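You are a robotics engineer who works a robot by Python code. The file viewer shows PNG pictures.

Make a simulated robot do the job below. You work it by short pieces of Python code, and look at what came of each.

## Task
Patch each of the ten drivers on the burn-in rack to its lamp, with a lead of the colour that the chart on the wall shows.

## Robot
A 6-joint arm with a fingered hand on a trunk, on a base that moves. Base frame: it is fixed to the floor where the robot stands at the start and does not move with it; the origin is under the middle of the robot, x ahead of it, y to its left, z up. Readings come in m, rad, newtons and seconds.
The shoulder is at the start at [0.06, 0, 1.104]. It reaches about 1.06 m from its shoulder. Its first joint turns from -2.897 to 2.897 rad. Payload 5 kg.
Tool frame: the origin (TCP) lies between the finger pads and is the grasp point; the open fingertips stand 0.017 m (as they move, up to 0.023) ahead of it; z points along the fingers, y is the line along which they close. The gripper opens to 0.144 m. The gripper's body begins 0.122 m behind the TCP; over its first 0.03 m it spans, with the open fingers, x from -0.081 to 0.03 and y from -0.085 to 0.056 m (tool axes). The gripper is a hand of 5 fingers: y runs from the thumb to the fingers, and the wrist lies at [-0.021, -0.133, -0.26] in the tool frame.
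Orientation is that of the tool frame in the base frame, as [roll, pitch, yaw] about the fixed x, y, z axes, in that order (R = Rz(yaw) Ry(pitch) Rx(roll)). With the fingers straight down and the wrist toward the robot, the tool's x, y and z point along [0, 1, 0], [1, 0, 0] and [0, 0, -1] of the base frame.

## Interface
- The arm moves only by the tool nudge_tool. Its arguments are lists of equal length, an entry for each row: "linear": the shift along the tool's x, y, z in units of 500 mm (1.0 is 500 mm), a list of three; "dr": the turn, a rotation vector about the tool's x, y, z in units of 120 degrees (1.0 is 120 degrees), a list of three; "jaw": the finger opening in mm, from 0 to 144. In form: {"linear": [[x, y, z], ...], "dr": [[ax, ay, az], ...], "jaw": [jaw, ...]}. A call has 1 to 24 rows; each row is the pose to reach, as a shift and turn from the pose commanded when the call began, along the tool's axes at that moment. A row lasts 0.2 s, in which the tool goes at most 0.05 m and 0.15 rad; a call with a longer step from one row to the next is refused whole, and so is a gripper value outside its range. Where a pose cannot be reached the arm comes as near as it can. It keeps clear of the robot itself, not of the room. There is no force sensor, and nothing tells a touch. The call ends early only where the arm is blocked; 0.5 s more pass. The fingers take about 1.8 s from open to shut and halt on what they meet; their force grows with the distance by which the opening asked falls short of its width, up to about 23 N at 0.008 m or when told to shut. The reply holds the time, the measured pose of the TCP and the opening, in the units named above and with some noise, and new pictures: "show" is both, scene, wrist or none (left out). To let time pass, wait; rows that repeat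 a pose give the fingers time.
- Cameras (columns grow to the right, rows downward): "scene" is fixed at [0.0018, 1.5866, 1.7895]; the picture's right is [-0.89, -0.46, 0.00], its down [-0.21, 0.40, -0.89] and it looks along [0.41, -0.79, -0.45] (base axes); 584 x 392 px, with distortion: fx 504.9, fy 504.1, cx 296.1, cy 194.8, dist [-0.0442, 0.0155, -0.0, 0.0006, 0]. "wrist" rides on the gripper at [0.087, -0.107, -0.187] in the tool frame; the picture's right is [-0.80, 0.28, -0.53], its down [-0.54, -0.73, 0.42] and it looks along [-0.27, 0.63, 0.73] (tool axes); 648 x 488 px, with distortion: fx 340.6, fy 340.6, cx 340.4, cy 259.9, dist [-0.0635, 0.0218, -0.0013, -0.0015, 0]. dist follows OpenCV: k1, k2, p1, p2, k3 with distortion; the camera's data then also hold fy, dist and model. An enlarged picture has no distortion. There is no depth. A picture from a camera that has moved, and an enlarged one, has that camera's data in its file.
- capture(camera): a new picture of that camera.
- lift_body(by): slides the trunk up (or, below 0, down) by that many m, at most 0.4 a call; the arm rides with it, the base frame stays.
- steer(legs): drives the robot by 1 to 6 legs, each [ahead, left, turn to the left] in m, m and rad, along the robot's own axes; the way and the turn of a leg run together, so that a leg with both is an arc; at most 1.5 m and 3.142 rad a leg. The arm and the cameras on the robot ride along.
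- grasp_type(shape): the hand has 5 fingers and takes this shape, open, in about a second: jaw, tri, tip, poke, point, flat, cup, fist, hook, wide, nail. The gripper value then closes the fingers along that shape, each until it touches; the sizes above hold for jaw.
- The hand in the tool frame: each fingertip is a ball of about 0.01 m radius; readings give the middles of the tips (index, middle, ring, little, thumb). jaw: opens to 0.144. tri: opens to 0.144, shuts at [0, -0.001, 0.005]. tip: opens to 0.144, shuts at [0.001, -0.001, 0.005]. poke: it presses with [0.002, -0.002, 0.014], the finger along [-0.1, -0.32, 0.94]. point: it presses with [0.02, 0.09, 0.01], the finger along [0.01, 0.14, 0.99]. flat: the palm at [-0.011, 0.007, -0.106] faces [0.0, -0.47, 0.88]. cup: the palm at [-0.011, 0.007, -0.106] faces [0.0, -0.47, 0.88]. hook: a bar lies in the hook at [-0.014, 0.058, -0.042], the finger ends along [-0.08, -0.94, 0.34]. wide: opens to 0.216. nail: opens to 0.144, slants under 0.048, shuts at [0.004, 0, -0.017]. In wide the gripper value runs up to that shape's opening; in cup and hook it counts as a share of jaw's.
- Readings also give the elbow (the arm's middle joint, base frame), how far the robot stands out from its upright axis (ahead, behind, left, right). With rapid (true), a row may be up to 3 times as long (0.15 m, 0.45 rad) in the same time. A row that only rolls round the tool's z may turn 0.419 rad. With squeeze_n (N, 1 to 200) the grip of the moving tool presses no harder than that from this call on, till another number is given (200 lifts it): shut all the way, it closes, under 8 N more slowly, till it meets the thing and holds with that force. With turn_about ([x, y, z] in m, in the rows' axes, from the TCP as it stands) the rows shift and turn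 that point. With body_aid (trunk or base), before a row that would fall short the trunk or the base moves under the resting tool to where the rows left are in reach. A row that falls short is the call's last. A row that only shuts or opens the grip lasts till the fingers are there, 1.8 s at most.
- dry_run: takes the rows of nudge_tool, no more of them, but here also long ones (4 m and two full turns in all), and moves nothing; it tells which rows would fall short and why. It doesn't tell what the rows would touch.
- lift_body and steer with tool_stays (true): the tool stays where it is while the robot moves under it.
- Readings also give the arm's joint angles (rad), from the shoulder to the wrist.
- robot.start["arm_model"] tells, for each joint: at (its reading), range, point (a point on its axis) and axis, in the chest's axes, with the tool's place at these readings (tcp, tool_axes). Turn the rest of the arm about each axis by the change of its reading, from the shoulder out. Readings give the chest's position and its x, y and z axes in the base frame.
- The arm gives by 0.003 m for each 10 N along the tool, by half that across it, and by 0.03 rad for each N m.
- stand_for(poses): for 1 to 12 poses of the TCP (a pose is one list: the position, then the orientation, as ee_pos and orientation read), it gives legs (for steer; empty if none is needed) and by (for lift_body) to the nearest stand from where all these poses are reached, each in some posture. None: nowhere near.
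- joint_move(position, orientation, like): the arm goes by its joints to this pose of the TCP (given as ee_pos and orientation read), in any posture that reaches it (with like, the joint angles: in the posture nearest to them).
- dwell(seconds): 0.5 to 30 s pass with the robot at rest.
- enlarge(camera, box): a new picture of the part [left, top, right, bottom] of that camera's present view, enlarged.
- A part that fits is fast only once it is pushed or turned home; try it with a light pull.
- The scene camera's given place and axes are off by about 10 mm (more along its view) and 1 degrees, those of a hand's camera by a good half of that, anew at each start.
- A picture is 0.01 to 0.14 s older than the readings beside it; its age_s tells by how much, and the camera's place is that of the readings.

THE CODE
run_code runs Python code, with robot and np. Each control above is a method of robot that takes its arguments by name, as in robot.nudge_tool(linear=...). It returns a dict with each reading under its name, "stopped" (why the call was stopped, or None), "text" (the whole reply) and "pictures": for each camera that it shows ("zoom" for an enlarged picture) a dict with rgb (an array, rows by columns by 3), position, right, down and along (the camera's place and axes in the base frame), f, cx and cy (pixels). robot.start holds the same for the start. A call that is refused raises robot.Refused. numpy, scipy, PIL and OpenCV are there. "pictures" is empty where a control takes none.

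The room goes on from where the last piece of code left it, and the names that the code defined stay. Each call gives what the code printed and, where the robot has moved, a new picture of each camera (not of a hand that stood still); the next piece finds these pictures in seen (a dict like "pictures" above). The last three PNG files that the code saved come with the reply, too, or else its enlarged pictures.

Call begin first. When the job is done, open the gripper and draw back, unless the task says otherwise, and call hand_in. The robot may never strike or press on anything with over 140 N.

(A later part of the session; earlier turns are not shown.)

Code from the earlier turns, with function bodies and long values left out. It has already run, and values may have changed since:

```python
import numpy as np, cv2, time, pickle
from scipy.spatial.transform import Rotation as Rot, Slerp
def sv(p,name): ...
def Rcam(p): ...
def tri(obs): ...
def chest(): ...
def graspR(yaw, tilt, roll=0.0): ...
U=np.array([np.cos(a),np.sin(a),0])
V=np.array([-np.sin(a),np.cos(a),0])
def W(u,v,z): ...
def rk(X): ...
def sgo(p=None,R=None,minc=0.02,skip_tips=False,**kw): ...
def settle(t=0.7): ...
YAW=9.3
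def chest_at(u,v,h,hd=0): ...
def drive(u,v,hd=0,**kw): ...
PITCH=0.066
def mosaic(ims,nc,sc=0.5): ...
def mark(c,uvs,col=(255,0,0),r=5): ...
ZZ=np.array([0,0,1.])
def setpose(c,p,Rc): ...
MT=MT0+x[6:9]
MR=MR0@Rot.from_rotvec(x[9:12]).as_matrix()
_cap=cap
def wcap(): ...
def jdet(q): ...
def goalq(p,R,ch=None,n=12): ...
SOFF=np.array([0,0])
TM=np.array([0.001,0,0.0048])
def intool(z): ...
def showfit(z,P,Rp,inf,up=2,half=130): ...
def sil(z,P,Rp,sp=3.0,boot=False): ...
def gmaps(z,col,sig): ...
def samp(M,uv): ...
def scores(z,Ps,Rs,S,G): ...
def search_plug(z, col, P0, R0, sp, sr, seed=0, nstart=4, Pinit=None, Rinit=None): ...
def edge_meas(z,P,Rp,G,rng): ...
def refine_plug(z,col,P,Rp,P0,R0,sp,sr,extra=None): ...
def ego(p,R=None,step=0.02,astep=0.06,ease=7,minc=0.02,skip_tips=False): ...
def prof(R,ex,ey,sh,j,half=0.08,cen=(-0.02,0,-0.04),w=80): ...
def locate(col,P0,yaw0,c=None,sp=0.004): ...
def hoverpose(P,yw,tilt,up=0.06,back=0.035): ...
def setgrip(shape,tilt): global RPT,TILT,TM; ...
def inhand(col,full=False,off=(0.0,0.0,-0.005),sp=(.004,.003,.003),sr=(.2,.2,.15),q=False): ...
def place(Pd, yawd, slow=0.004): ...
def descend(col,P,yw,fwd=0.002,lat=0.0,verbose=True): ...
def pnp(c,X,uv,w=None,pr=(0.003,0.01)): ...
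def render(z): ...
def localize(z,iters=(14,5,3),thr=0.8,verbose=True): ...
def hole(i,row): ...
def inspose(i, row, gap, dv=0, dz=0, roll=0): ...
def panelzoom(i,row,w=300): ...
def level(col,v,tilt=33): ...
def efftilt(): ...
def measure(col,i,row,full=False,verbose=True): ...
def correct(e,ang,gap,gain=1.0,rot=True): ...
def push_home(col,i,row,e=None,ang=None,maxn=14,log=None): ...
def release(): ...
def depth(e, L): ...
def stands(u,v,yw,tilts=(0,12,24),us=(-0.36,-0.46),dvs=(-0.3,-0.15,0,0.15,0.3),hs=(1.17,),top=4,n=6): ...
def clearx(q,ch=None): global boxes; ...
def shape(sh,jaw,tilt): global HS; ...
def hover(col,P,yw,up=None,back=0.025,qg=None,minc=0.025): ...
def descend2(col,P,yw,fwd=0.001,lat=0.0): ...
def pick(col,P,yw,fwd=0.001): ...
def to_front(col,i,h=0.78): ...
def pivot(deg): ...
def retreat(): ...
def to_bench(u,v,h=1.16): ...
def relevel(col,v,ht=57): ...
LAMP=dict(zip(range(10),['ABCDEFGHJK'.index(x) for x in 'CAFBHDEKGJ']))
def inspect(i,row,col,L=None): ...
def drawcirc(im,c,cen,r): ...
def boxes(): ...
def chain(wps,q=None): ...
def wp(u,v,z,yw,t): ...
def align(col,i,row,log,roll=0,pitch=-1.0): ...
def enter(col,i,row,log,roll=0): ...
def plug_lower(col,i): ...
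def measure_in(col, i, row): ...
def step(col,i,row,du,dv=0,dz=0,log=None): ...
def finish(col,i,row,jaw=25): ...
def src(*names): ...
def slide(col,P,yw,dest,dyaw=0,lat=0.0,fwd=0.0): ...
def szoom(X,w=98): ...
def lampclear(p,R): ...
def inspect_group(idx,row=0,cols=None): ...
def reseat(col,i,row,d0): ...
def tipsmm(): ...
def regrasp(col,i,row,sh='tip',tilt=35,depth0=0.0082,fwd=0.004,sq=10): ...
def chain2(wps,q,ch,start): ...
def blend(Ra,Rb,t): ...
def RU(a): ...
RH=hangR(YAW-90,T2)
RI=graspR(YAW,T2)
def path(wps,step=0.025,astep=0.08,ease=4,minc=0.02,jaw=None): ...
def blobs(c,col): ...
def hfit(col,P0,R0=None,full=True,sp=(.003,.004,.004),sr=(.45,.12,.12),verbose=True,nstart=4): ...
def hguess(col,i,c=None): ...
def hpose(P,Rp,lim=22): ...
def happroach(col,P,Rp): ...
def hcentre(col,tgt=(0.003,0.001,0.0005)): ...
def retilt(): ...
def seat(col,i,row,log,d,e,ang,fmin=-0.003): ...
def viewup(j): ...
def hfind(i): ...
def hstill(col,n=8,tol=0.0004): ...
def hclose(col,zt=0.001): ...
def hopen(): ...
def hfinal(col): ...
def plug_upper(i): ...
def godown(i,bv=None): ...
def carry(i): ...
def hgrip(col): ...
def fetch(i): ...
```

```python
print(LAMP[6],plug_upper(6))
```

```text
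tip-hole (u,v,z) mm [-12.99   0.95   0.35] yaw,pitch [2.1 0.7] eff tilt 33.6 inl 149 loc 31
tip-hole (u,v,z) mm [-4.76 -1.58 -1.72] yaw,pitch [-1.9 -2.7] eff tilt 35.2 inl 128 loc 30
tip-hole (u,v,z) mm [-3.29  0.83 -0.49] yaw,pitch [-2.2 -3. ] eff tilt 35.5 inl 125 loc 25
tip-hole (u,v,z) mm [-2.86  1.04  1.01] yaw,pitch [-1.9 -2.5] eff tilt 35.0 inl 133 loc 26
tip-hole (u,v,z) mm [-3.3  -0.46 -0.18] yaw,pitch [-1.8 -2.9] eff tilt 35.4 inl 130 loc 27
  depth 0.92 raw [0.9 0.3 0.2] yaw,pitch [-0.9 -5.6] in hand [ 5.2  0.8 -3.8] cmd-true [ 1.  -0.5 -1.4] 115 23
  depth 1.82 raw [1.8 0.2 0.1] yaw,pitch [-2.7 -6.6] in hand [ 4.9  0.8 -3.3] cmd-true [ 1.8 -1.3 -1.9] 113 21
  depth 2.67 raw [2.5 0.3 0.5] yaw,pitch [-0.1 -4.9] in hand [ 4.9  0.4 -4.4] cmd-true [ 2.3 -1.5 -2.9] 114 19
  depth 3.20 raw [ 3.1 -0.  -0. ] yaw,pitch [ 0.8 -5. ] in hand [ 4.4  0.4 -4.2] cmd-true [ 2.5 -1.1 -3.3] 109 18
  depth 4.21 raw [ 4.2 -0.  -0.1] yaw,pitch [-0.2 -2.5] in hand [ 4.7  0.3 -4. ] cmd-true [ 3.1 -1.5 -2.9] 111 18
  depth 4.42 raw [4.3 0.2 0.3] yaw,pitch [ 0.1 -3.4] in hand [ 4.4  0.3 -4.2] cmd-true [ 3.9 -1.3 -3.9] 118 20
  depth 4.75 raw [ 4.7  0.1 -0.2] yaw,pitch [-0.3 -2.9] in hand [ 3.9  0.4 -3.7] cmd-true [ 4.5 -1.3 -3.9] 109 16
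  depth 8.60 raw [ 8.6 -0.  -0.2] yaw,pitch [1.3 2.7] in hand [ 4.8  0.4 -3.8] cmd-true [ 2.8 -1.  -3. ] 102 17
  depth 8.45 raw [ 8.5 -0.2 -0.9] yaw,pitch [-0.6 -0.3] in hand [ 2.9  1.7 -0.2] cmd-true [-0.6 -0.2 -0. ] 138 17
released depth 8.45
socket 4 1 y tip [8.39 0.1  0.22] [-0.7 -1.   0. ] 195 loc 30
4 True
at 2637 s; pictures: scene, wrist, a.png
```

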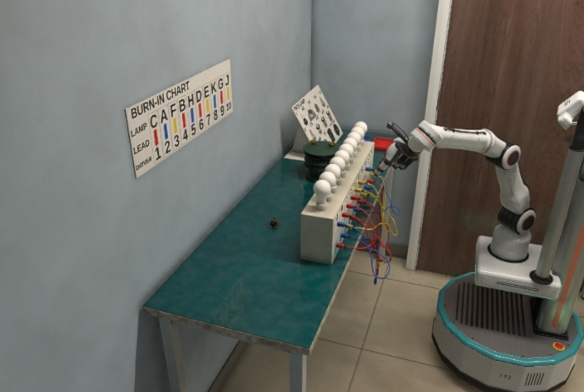

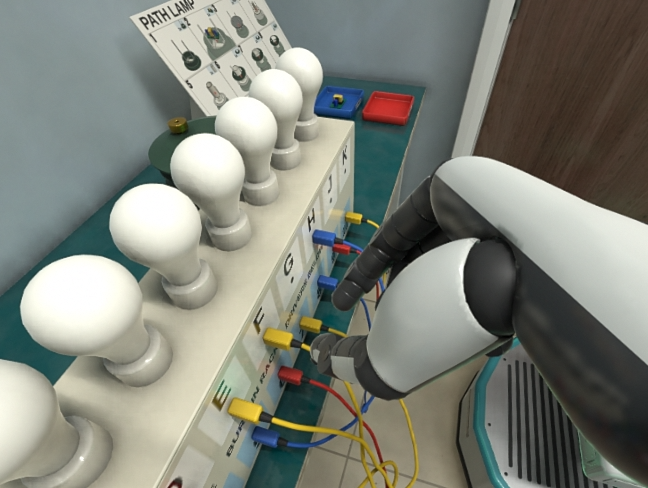

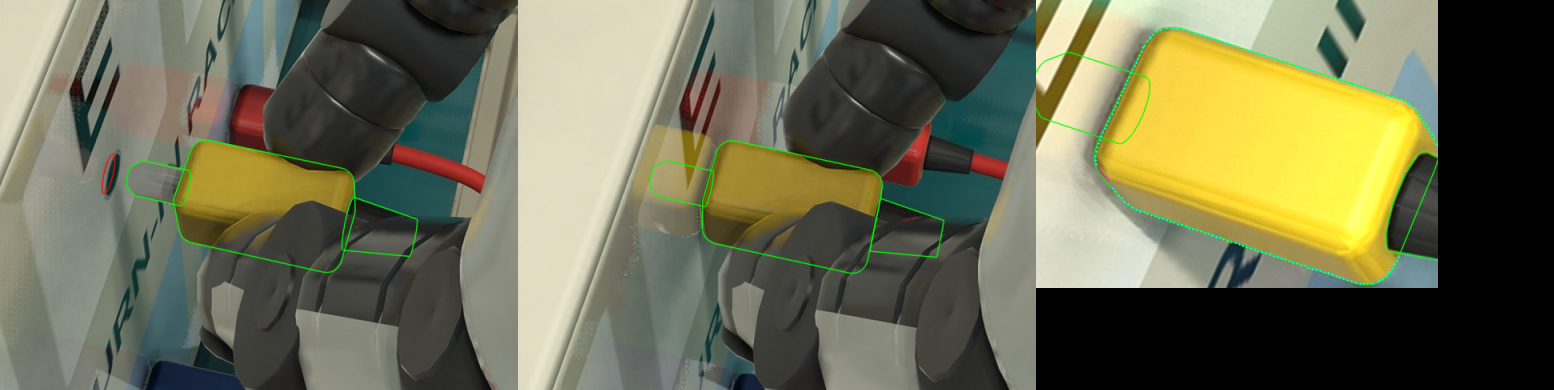

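```python
sgo(W(-0.12,-0.33,1.02),RI);print(drive(-0.685,-0.67));setgrip('tip',37)
ims=[]
R=graspR(YAW-3,37);sgo(hole(9,1)-U*0.08+ZZ*0.05,R)
for gap in (0.02,0.004,-0.006):
    sgo(hole(9,1)-U*(gap+0.0219+0.004)-R@TM,R,minc=0.004);settle();c=wcap()
    try:
        L=localize(c);print(np.sqrt(np.diag(L['loc']['C'])).round(4));ims.append(mark(c,L['loc']['UV']))
    except AssertionError as e: print(e);ims.append(c['rgb'])
sgo(hole(9,1)-U*0.08+ZZ*0.05,R)
sv(mosaic(ims,3,0.8),'a.png')
```

```text
(array([-0.6806, -0.6655]), np.float64(-0.17653598962838934))
loc n 11 med 0.25 shift [-0.7 -0.3 -0.6] [-2.6 -0.  -1.4]
[0.0003 0.0003 0.0003 0.0014 0.0012 0.0009]
loc n 9 med 0.41 shift [-0.2  0.1 -0.7] [-3.7 -0.5  0.3]
[0.0003 0.0004 0.0003 0.0016 0.0013 0.001 ]
loc n 6 med 0.25 shift [-0.2 -0.  -1.2] [-1.4 -1.6 -0.7]
[0.0004 0.0004 0.0004 0.002  0.0019 0.0013]
at 2647 s; pictures: scene, wrist, a.png
```

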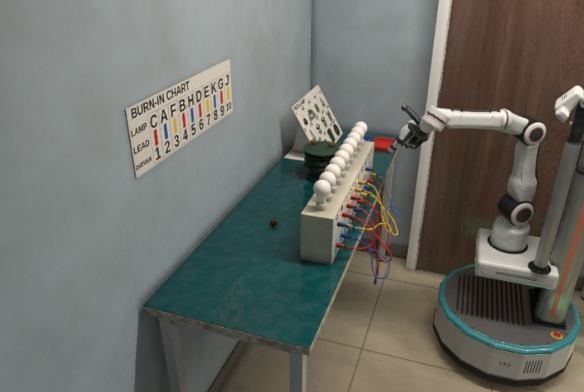

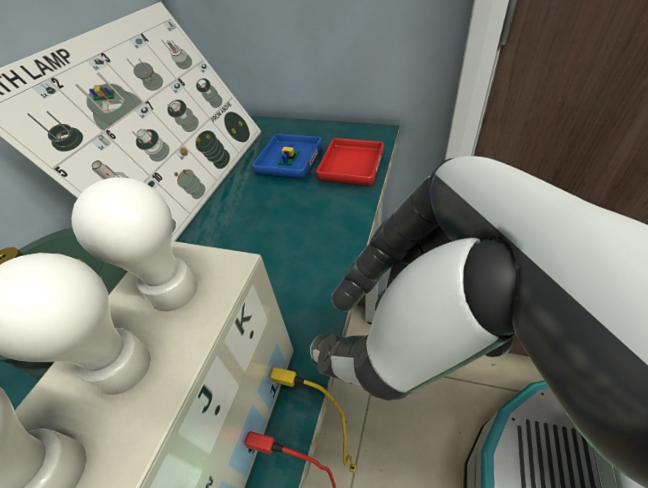

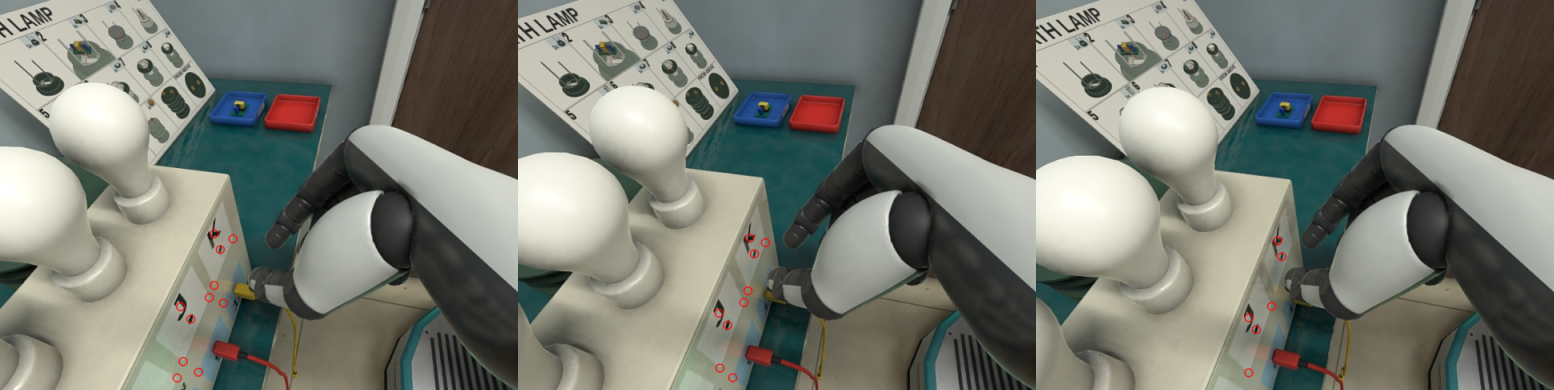

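```python
if '_localize' not in globals(): _localize=localize
LASTD=[np.zeros(6)]
def localize(z,**kw):
    try:
        L=_localize(z,**kw);LASTD[0]=L['loc']['d'];return L
    except AssertionError as e:
        print('   (loc fallback:',e,')');d=LASTD[0];L=setpose(z,z['position']+d[:3],Rot.from_rotvec(d[3:]).as_matrix()@Rcam(z));L['loc']=dict(n=0,d=d);L['aR']=Rcam(L)@MR.T;L['ap']=L['position']-L['aR']@MT;return L
if fetch(7): ims=carry(7);sv(mosaic(ims,2,1),'a.png')
```

```text
hfit 101 [ -84.9 -458.6  382.9] [14.6  1.4 -0.5] 157 166 t 2659.6
hfit 99 [ -84.9 -458.5  383. ] [14.5  1.6 -0.6] 157 166 t 2660.1
moved 0.0002
hfit 117 [ -83.1 -461.8  382.1] [17.3 -2.2  0.4] 196 206 t 2663.9
inhand 165 [3.2 0.  2.3] [-1.6  0.4 -0.3] tip [25.1 -0.1  2.1] 264 278 0.22 gap 0.0351 [ -0.4 -25.8  -0.2] [-1.6 27.7  1.2]
  still? [3.2 0.1 2.4] -2 267
  still? [3.2 0.1 2.3] -2 266
  still? [4.4 1.  0.3] -1 260
  still? [4.4 1.  0.4] -1 262
inhand 149 [ 6.9 -2.   6.5] [10.2 -1.8 -3. ] tip [28.8 -3.2  7. ] 261 270 0.2 gap 0.0153 [  0.1 -17.2  -0.9] [-2.2 18.8  0.7]
off centre
  still? [ 6.9 -1.6  6.1] 7 257
  still? [ 6.9 -1.6  6.2] 7 256
  still? [ 7.1 -4.   5.1] -16 253
  still? [ 7.1 -4.1  5.1] -16 255
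  still? [ 5.  -0.5  2.2] -16 269
  still? [ 5.  -0.5  2.2] -16 269
  still? [3.5 0.8 0.2] -16 267
  still? [3.5 0.8 0.2] -16 268
inhand 112 [ 3.7 -0.2 -0.5] [-16.   -0.2  -2.2] tip [25.6 -1.  -0.3] 205 214 0.24 gap 0.0159 [  0.6 -17.8  -0.8] [-2.  19.2  0.9]
inhand 109 [ 3.6 -0.5  0.3] [-1.3  0.1  3.6] tip [25.4  0.8  0.3] 192 208 0.22 gap 0.0116 [ -0.2 -14.8   0.5] [-2.4 14.1  1.6]
grip True
inhand 126 [3.9 0.1 0.3] [-0.7 -1.1  3.1] tip [25.7  1.3  0.7] 204 212 0.22 gap 0.0117 [ -0.2 -14.4   0.6] [-3.1 14.8  0.5]
eff 36.92438274070939
at 2711 s; pictures: scene, wrist, b.png, a.png
```

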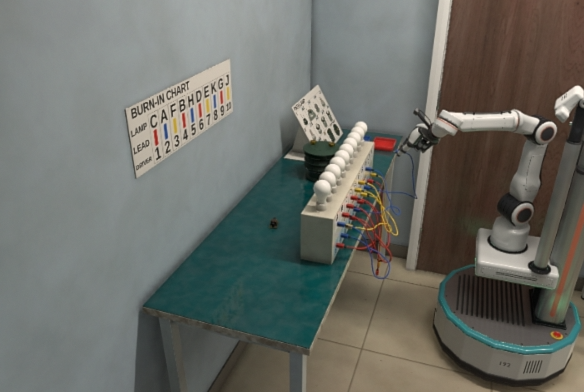

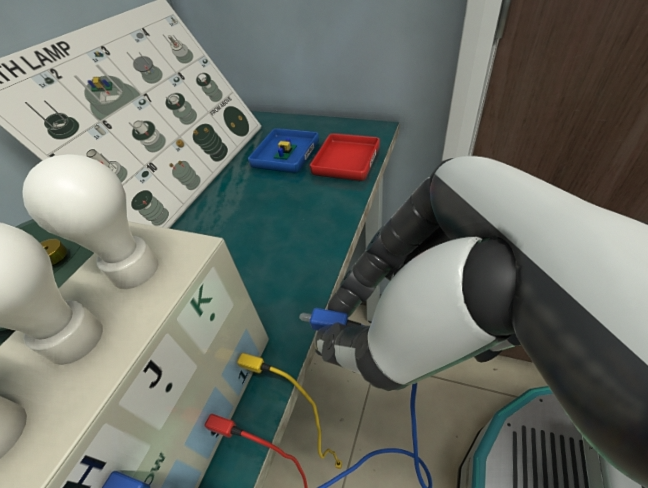

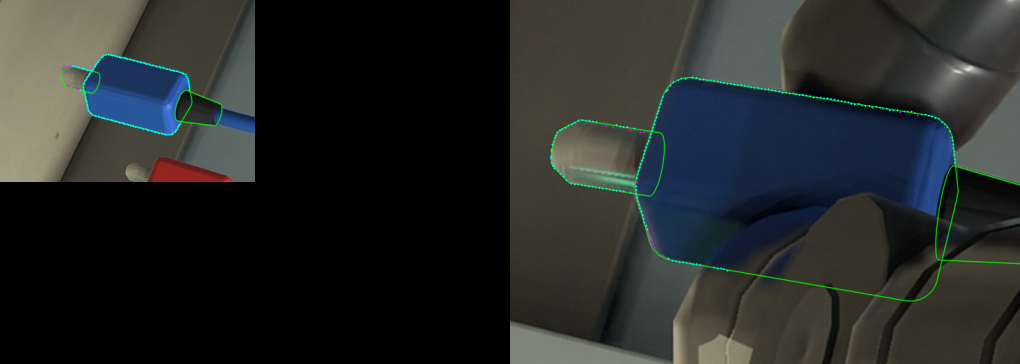

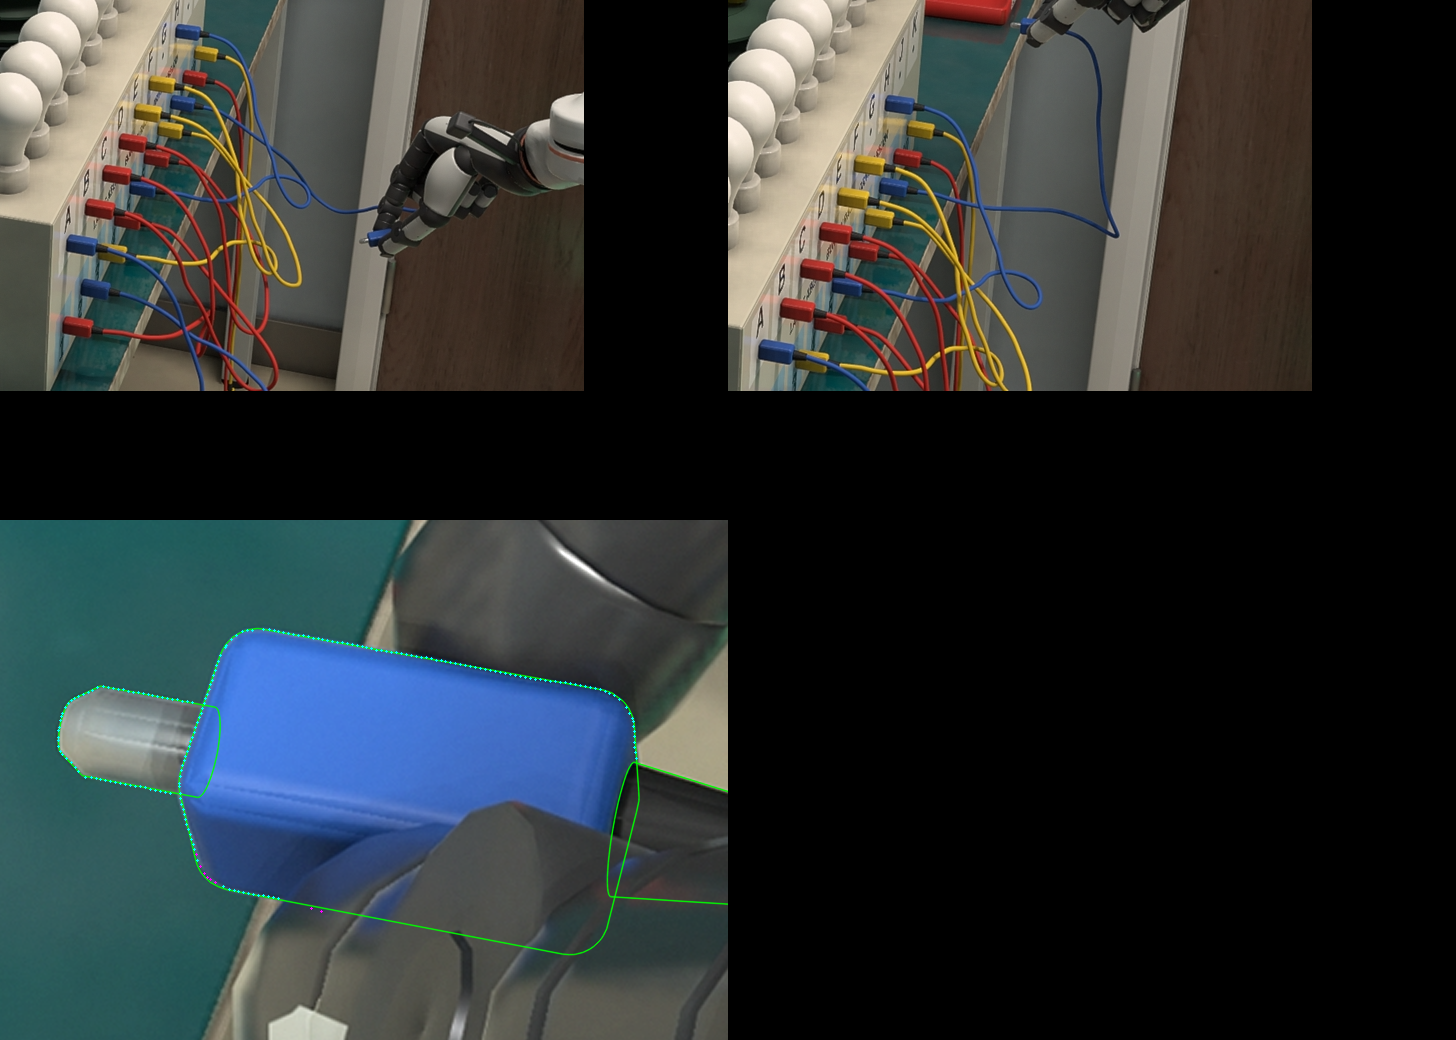

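```python
def viewup(j):
    v=-PITCH*j;sgo(W(-0.075,v-(0.06 if j<8 else 0.0 if j==9 else 0.03),1.0),graspR(YAW,35));settle();L=localize(wcap(),verbose=False);return L
print(LAMP[7],plug_upper(7))
```

```text
tip-hole (u,v,z) mm [-15.55  -0.21  -1.09] yaw,pitch [-0.6 -1.9] eff tilt 38.1 inl 171 loc 9
tip-hole (u,v,z) mm [-2.9  -0.81 -0.39] yaw,pitch [-0.9 -0.2] eff tilt 37.2 inl 168 loc 9
tip-hole (u,v,z) mm [-3.52  0.59  0.79] yaw,pitch [-1.2 -0.6] eff tilt 37.6 inl 163 loc 9
  depth 2.07 raw [ 2.1 -0.1 -0.4] yaw,pitch [-2.1 -5. ] in hand [ 3.3 -0.3 -0.5] cmd-true [ 1.7 -0.1 -0.7] 165 7
  depth 2.99 raw [ 3.2 -0.3 -0.8] yaw,pitch [-1.6 -2.7] in hand [ 3.  -0.   0.1] cmd-true [ 2.5 -0.4 -0.1] 162 6
  depth 4.01 raw [ 4.1 -0.  -0.3] yaw,pitch [1.2 2.3] in hand [ 3.1 -0.5 -0.8] cmd-true [ 3.6 -0.4  0.2] 147 5
  depth 3.92 raw [ 4.  -0.3 -0.5] yaw,pitch [-2.3 -4.7] in hand [2.3 0.2 0.6] cmd-true [ 4.2 -0.5 -0.5] 153 5
  depth 6.60 raw [ 6.7 -0.4 -0.7] yaw,pitch [-0.1 -1. ] in hand [ 2.6  0.1 -0.3] cmd-true [ 3.2 -0.6 -0.7] 148 5
   (loc fallback: too few features 3 )
  depth 8.93 raw [ 9.1 -0.3 -0.8] yaw,pitch [-1.5 -1.2] in hand [ 2.9 -0.4 -0.4] cmd-true [ 3.2 -1.6 -0.8] 151 0
   (loc fallback: too few features 3 )
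  depth 9.29 raw [ 9.6  0.4 -1.4] yaw,pitch [-3.6 -0.1] in hand [0.1 0.3 0.1] cmd-true [-0.5 -1.5  0.1] 77 0
released depth 9.29
socket 9 1 b tip [ 8.41 -0.27 -0.83] [-2.9  1.4 -2.2] 173 loc 11
9 True
at 2734 s; pictures: scene, wrist, a.png
```

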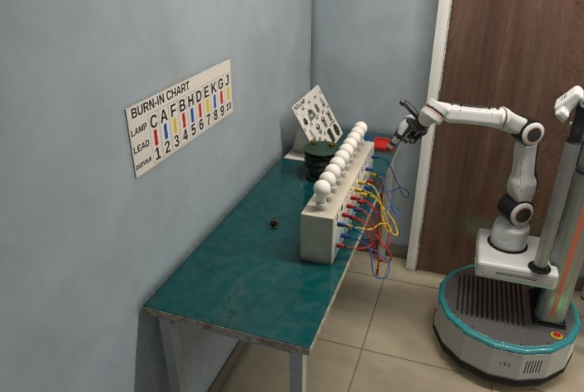

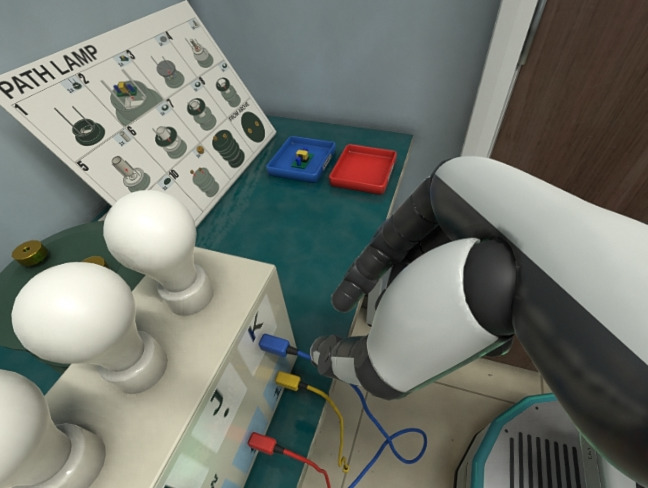

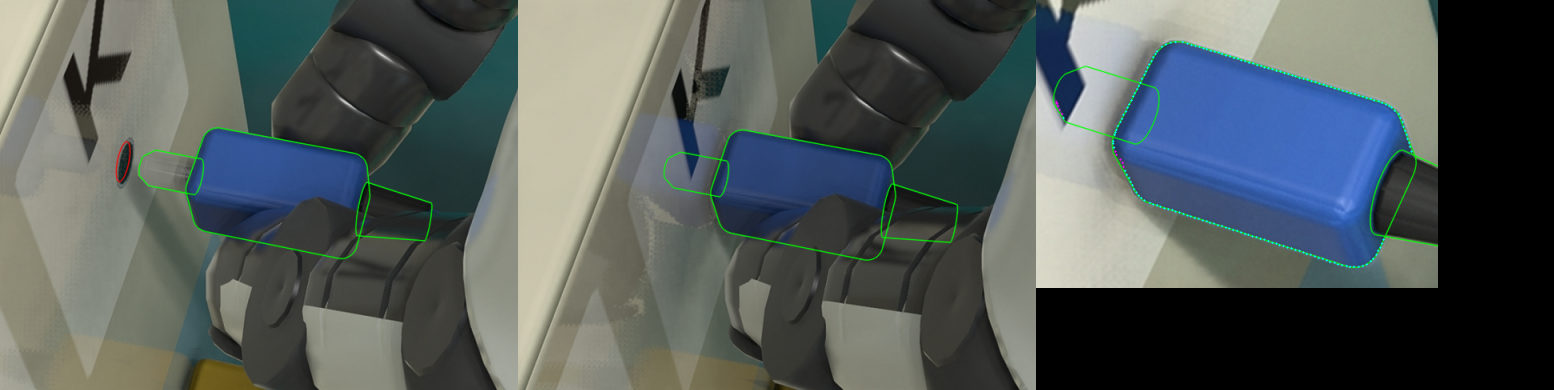

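```python
c=wcap();zs=szoom(W(-0.13,-0.5,0.85),98);sv(zs,'a.png')
s=_cap('scene');X,r=tri([(c,(427,442)),(s,np.array((409,193))-SOFF)]);print(rk(X),r)
X,r=tri([(c,(408,462)),(s,np.array((405,197))-SOFF)]);print(rk(X),r)
for bv in (-0.73,):
    ch=chest_at(-0.69,bv,0.75);v0=-0.528
    p=W(-0.085,v0,0.385);s=goalq(p,RH,ch)
    chain2([(p,RH),(W(-0.17,v0+0.05,0.46),RU(10)@RH),(W(-0.26,v0+0.09,0.58),blend(RU(30)@RH,RI,0.4)),(W(-0.275,v0+0.1,0.75),blend(RU(30)@RH,RI,0.8)),(W(-0.26,v0+0.1,0.93),RI),(W(-0.12,-0.396,0.98),RI)],s[0],ch,(p+V*0.01,RH))
```

```text
[-0.1636 -0.5801  0.8202] [0.008 0.008]
[-0.1498 -0.5589  0.8081] [0.0072 0.0072]
[-0.08 -0.53  0.38] [-0.76  1.04  1.56 -1.67  1.34  1.03] err 0.0 jump 0.0 mg 1.01 (0.17, 'table', 33) det 1.61
[-0.17 -0.48  0.46] [-0.9   0.73  1.83 -1.5   1.27  1.13] err 0.0 jump 0.05 mg 0.74 (0.1503, 'table', 9) det 1.49
[-0.26 -0.44  0.58] [-1.07  0.25  2.16 -1.36  1.32  1.96] err 0.0 jump 0.05 mg 0.41 (0.1419, 'table', 12) det 1.14
[-0.28 -0.43  0.75] [-1.17  0.08  1.95 -1.42  1.89  2.18] err 0.0 jump 0.05 mg 0.41 (0.1718, 'table', 2) det 1.25
[-0.26 -0.43  0.93] [-1.15  0.07  1.54 -1.76  2.44  1.89] err 0.0 jump 0.06 mg 0.42 (0.2032, 'table', 0) det 0.89
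[-0.12 -0.4   0.98] [-0.95  0.41  0.98 -1.84  2.43  1.58] err 0.0 jump 0.09 mg 0.44 (0.1142, 'rack', 0) det 0.78
at 2734 s; pictures: a.png
```

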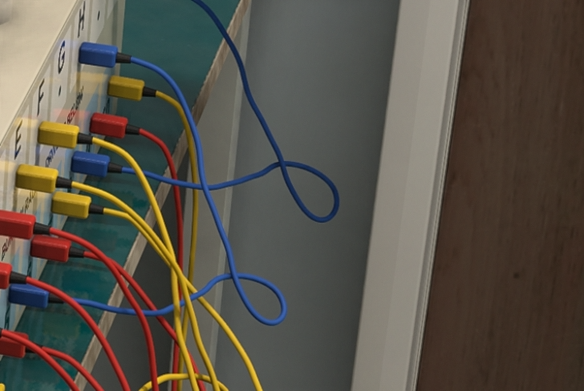

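```python
if fetch(8): ims=carry(8);sv(mosaic(ims,2,1),'a.png')
```

```text
(array([-0.6863, -0.7239]), np.float64(0.05264712842394026))
hfit 91 [ -78.3 -537.2  379.4] [-12.   -0.8  -1.7] 167 167 t 2748.0
hfit 93 [ -78.4 -537.1  379.5] [-12.   -0.8  -1.7] 167 167 t 2748.5
moved 0.0001
hfit 108 [ -78.3 -536.4  378.6] [-11.5  -0.3  -1.7] 184 195 t 2752.0
inhand 168 [ 3.9 -0.4 -0.2] [-0.8  0.  -0.1] tip [25.8 -0.5 -0.2] 252 273 0.17 gap 0.0328 [ -1.2 -27.2   0.1] [-0.8 28.   0.5]
  still? [ 3.8 -0.5 -0.2] -1 252
  still? [ 3.9 -0.4 -0.2] -1 252
  still? [ 3.6  1.6 -0.5] -1 254
  still? [ 3.7  1.7 -0.5] -1 253
  still? [4.7 0.4 0.4] -1 253
  still? [4.6 0.4 0.5] -1 252
inhand 134 [ 5.9 -0.1  5.6] [ 0.7 -0.3  0.5] tip [27.8  0.1  5.7] 233 250 0.19 gap 0.0119 [  0.1 -17.   -0.7] [-1.  18.4  0.1]
off centre
  still? [ 5.9 -0.   5.6] 1 232
  still? [ 5.9 -0.   5.6] 1 233
  still? [ 5.9 -0.1  5.6] 1 266
  still? [ 5.9 -0.1  5.6] 1 267
  still? [4.9 1.7 2. ] 1 245
  still? [4.9 1.7 2. ] 0 244
  still? [2.8 0.9 0.7] 0 239
  still? [2.8 0.9 0.7] 1 239
inhand 122 [5.  0.8 0.7] [ 1.1 -0.2  0.5] tip [26.9  1.   0.7] 199 216 0.17 gap 0.0136 [ -0.1 -17.4  -0.5] [-1.1 19.2 -0.4]
inhand 121 [5.  0.8 1.8] [ 0.6 -1.6  7.3] tip [26.8  3.5  2.4] 197 216 0.22 gap 0.0088 [  2.5 -13.9   0.5] [-2.1 14.2  0.4]
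grip True
inhand 135 [3.9 1.5 2.5] [-0.8 -2.4  6.1] tip [25.6  3.8  3.4] 202 214 0.3 gap 0.0087 [  0.1 -13.3  -0.7] [-2.2 15.4  0.1]
eff 35.6290143711741
at 2805 s; pictures: scene, wrist, b.png, a.png
```

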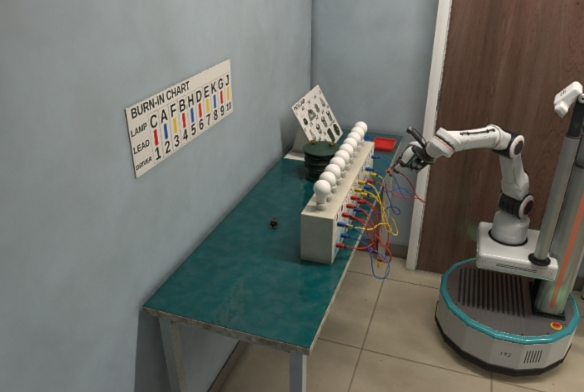

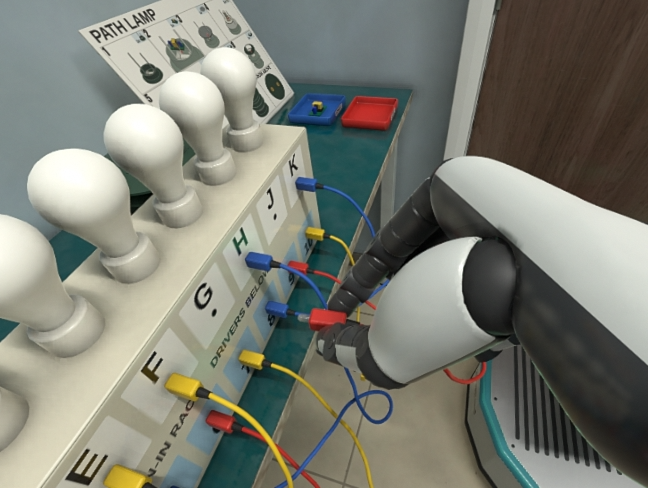

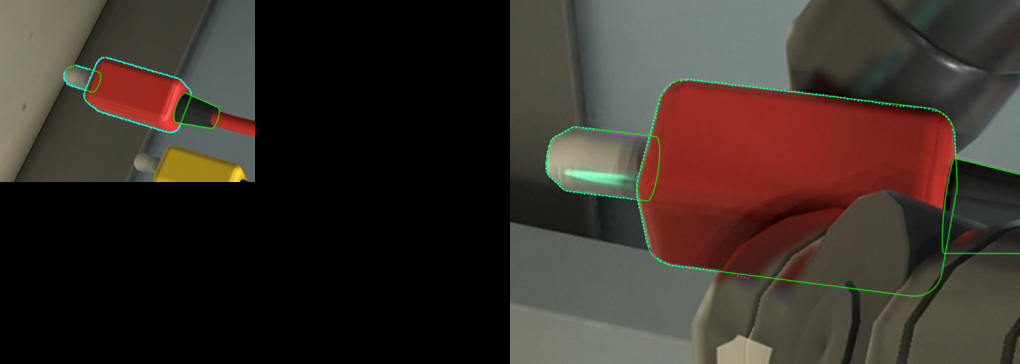

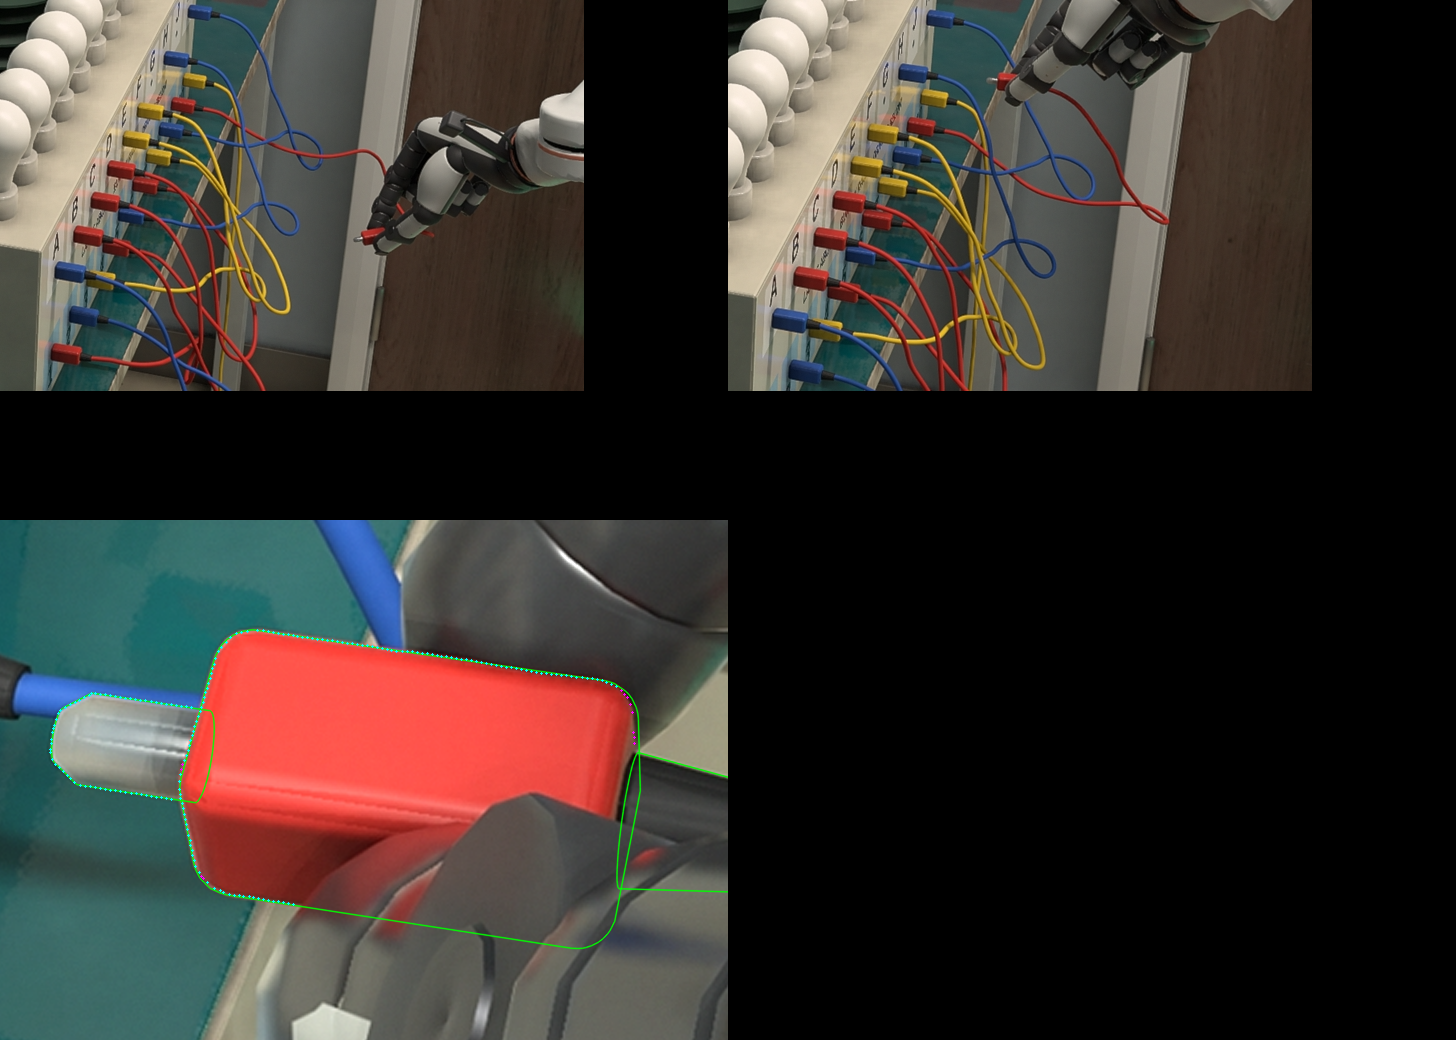

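```python
print(LAMP[8],plug_upper(8))
```

```text
tip-hole (u,v,z) mm [-14.1   -0.65  -1.91] yaw,pitch [-0.7 -1.7] eff tilt 36.6 inl 181 loc 20
tip-hole (u,v,z) mm [-4.22 -0.22 -0.52] yaw,pitch [-1.1 -1. ] eff tilt 36.4 inl 167 loc 16
tip-hole (u,v,z) mm [-2.79 -0.11 -0.65] yaw,pitch [-1.2 -1. ] eff tilt 36.3 inl 171 loc 17
tip-hole (u,v,z) mm [-4.52  0.11  1.2 ] yaw,pitch [-1.  -0.7] eff tilt 36.0 inl 176 loc 17
  depth 1.73 raw [ 1.7 -0.1 -0.1] yaw,pitch [-0.8 -3.1] in hand [ 4.  -0.2 -0.2] cmd-true [ 2.7 -0.4 -0.4] 159 13
  depth 3.15 raw [ 3.1 -0.  -0.1] yaw,pitch [-2.9 -1.1] in hand [ 4.  -0.6  0.2] cmd-true [ 3.2 -1.9  0.1] 163 12
  depth 3.89 raw [3.8 0.  0.2] yaw,pitch [-1.5 -2.9] in hand [ 3.7 -0.7 -0.4] cmd-true [ 4.1 -2.4 -1.2] 167 14
  depth 4.39 raw [ 4.4 -0.2 -0.4] yaw,pitch [-0.3 -0.8] in hand [ 3.2 -0.5  0.2] cmd-true [ 4.5 -2.1 -0.5] 162 13
  depth 4.70 raw [ 4.8 -0.3 -0.5] yaw,pitch [-0.4 -0.1] in hand [ 2.9 -0.4  0.2] cmd-true [ 5.2 -2.  -0.4] 166 12
  depth 7.57 raw [ 7.6 -0.3 -0.4] yaw,pitch [-0.7  0.4] in hand [ 3.3 -0.4  0. ] cmd-true [ 4.1 -2.1 -0.4] 149 11
  depth 8.62 raw [ 8.8 -0.5 -1. ] yaw,pitch [0.1 1.4] in hand [ 3.2 -0.3  0.1] cmd-true [ 3.9 -2.  -0. ] 143 10
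  depth 8.72 raw [ 8.8 -0.4 -0.8] yaw,pitch [-0.3 -0.1] in hand [ 1.4 -0.   0.9] cmd-true [ 1.3 -1.6  0.4] 207 10
released depth 8.72
socket 6 1 r tip [ 8.68  0.14 -0.23] [ 0.6  0.1 -0.1] 195 loc 19
6 True
at 2832 s; pictures: scene, wrist, a.png
```

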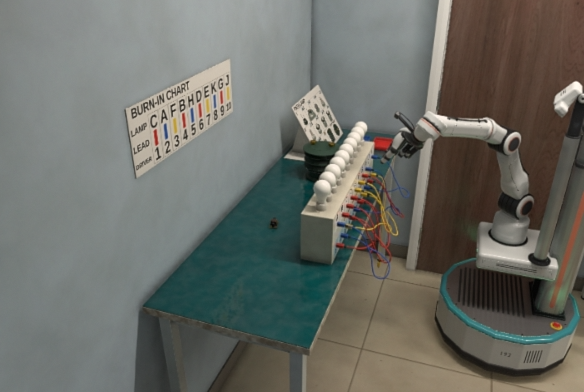

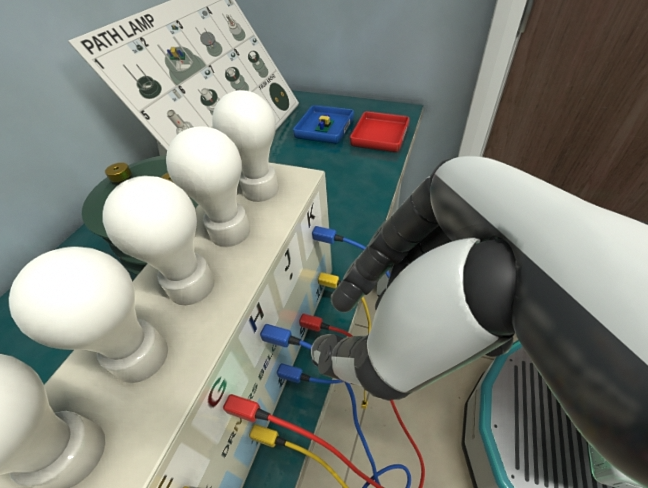

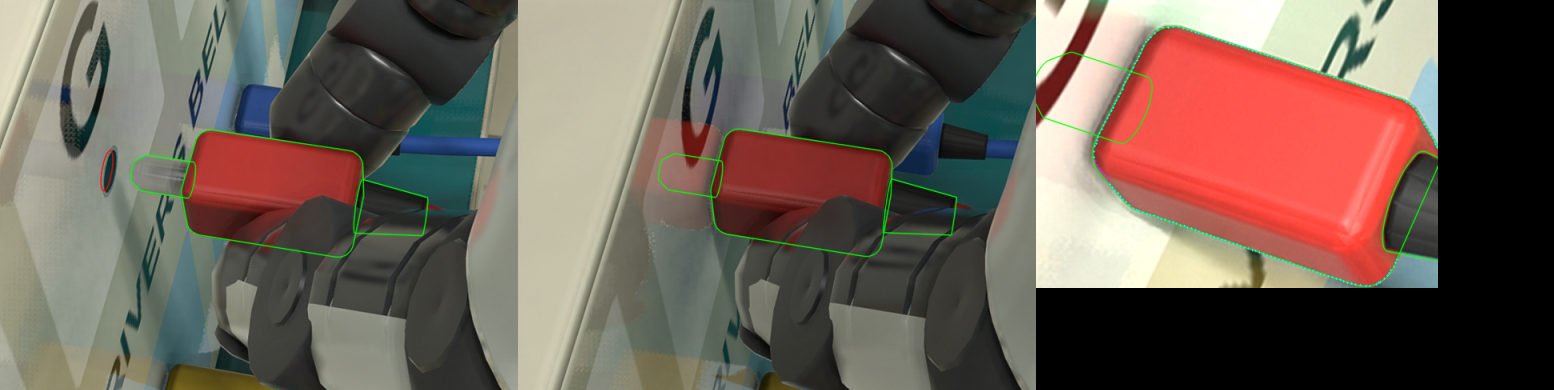

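```python
v0=-0.594;vl=-0.528;ch=chest();p=W(-0.085,v0,0.385);s=goalq(p,RH,ch)
wps=[(p,RH),(W(-0.16,v0+0.04,0.465),RU(10)@RH),(W(-0.24,v0+0.06,0.58),blend(RU(30)@RH,RI,0.4)),(W(-0.245,v0+0.04,0.75),blend(RU(30)@RH,RI,0.8)),(W(-0.22,v0*0.7+vl*0.3+0.02,0.93),RI),(W(-0.12,vl,0.97),RI)]
chain2(wps,s[0],ch,(p+V*0.01,RH))
okg=fetch(9)
```

```text
[-0.08 -0.59  0.38] [-0.67  0.97  1.74 -1.77  1.26  1.17] err 0.0 jump 0.0 mg 0.83 (0.1636, 'table', 33) det 1.47
[-0.16 -0.55  0.46] [-0.78  0.63  2.02 -1.6   1.17  1.24] err 0.0 jump 0.06 mg 0.55 (0.1411, 'table', 9) det 1.24
[-0.24 -0.53  0.58] [-0.9   0.08  2.39 -1.44  1.17  2.01] err 0.0 jump 0.05 mg 0.18 (0.1296, 'table', 12) det 0.79
[-0.24 -0.55  0.75] [-0.96 -0.2   2.25 -1.41  1.68  2.16] err 0.0 jump 0.04 mg 0.18 (0.1514, 'table', 2) det 0.92
[-0.22 -0.55  0.93] [-0.92 -0.2   1.82 -1.61  2.13  1.94] err 0.0 jump 0.05 mg 0.22 (0.1712, 'table', 0) det 0.96
[-0.12 -0.53  0.97] [-0.79  0.06  1.46 -1.59  2.08  1.81] err 0.0 jump 0.07 mg 0.29 (0.1134, 'rack', 0) det 1.15
hfit 103 [ -75.2 -596.7  384.1] [-3.5 -0.2 -1.9] 176 176 t 2844.4
hfit 103 [ -75.1 -596.8  384.1] [-3.5 -0.3 -1.8] 175 175 t 2844.9
moved 0.0002
hfit 85 [ -76.3 -595.9  383.3] [-4.6  0.4 -1.8] 160 168 t 2849.3
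inhand 154 [ 4.3 -0.4 -2.9] [2.1 0.7 0.3] tip [26.2 -0.3 -3.2] 272 279 0.19 gap 0.0345 [  0.2 -26.6  -0.6] [-1.2 27.4  1.1]
  still? [ 4.3 -0.4 -2.9] 2 269
  still? [ 4.3 -0.4 -2.9] 2 266
  still? [4.2 0.9 1.3] 2 268
  still? [4.2 0.9 1.3] 2 268
inhand 124 [6.7 1.  4. ] [2.1 0.2 0.6] tip [28.6  1.2  3.9] 231 236 0.17 gap 0.0129 [  0.9 -16.7  -0.5] [-1.4 18.5 -1.2]
off centre
  still? [6.8 0.1 2.8] 2 232
  still? [6.8 0.1 2.8] 2 230
  still? [6.8 0.1 2.9] 2 273
  still? [6.8 0.1 2.9] 2 271
  still? [4.7 0.7 0.1] 2 265
  still? [4.7 0.7 0.1] 2 266
inhand 117 [ 4.8  0.6 -0.2] [1.9 0.2 0.5] tip [26.7  0.7 -0.3] 208 213 0.17 gap 0.0129 [  0.4 -17.6  -0.7] [-1.3 18.4  0.1]
inhand 108 [4.4 1.1 0.4] [ 1.3 -0.   4. ] tip [26.2  2.6  0.4] 169 202 0.21 gap 0.0088 [  0.4 -13.6  -0.6] [-1.7 15.   0.7]
grip True
at 2879 s; pictures: scene, wrist, b.png
```

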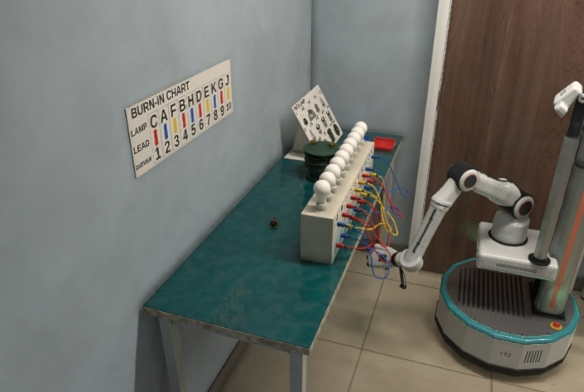

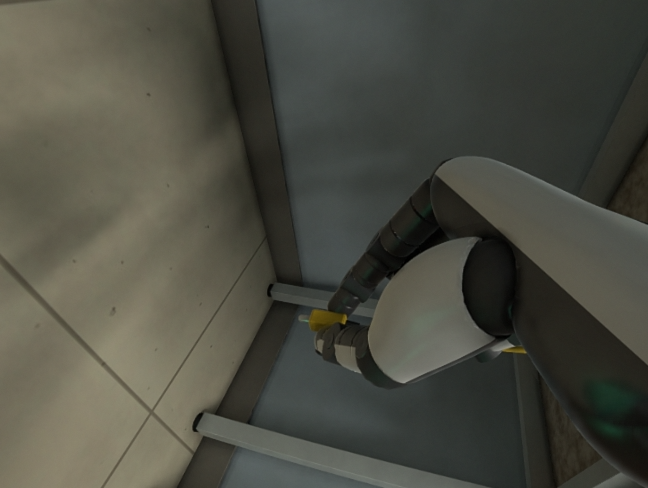

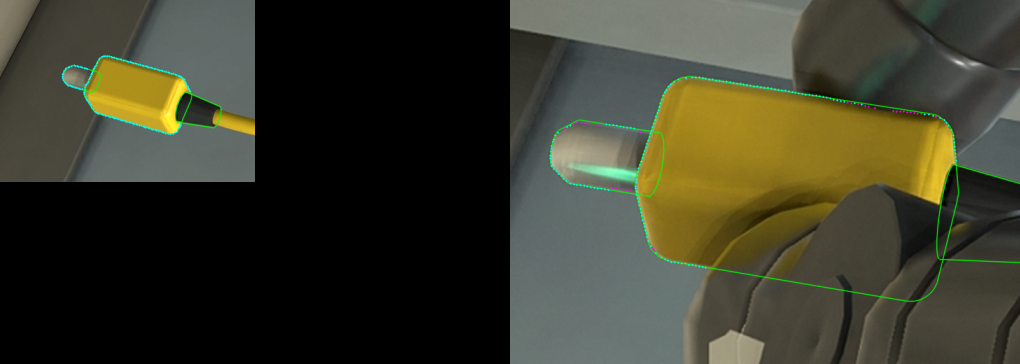

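```python
ims=carry(9);sv(mosaic(ims,2,1),'a.png')
```

```text
inhand 132 [4.9 0.9 1.2] [-0.1 -8.5  7. ] tip [26.4  3.6  4.5] 182 212 0.22 gap 0.0083 [  1.5 -14.   -0.3] [-1.7 15.   0.7]
eff 29.46942214298013
at 2897 s; pictures: scene, wrist, a.png
```

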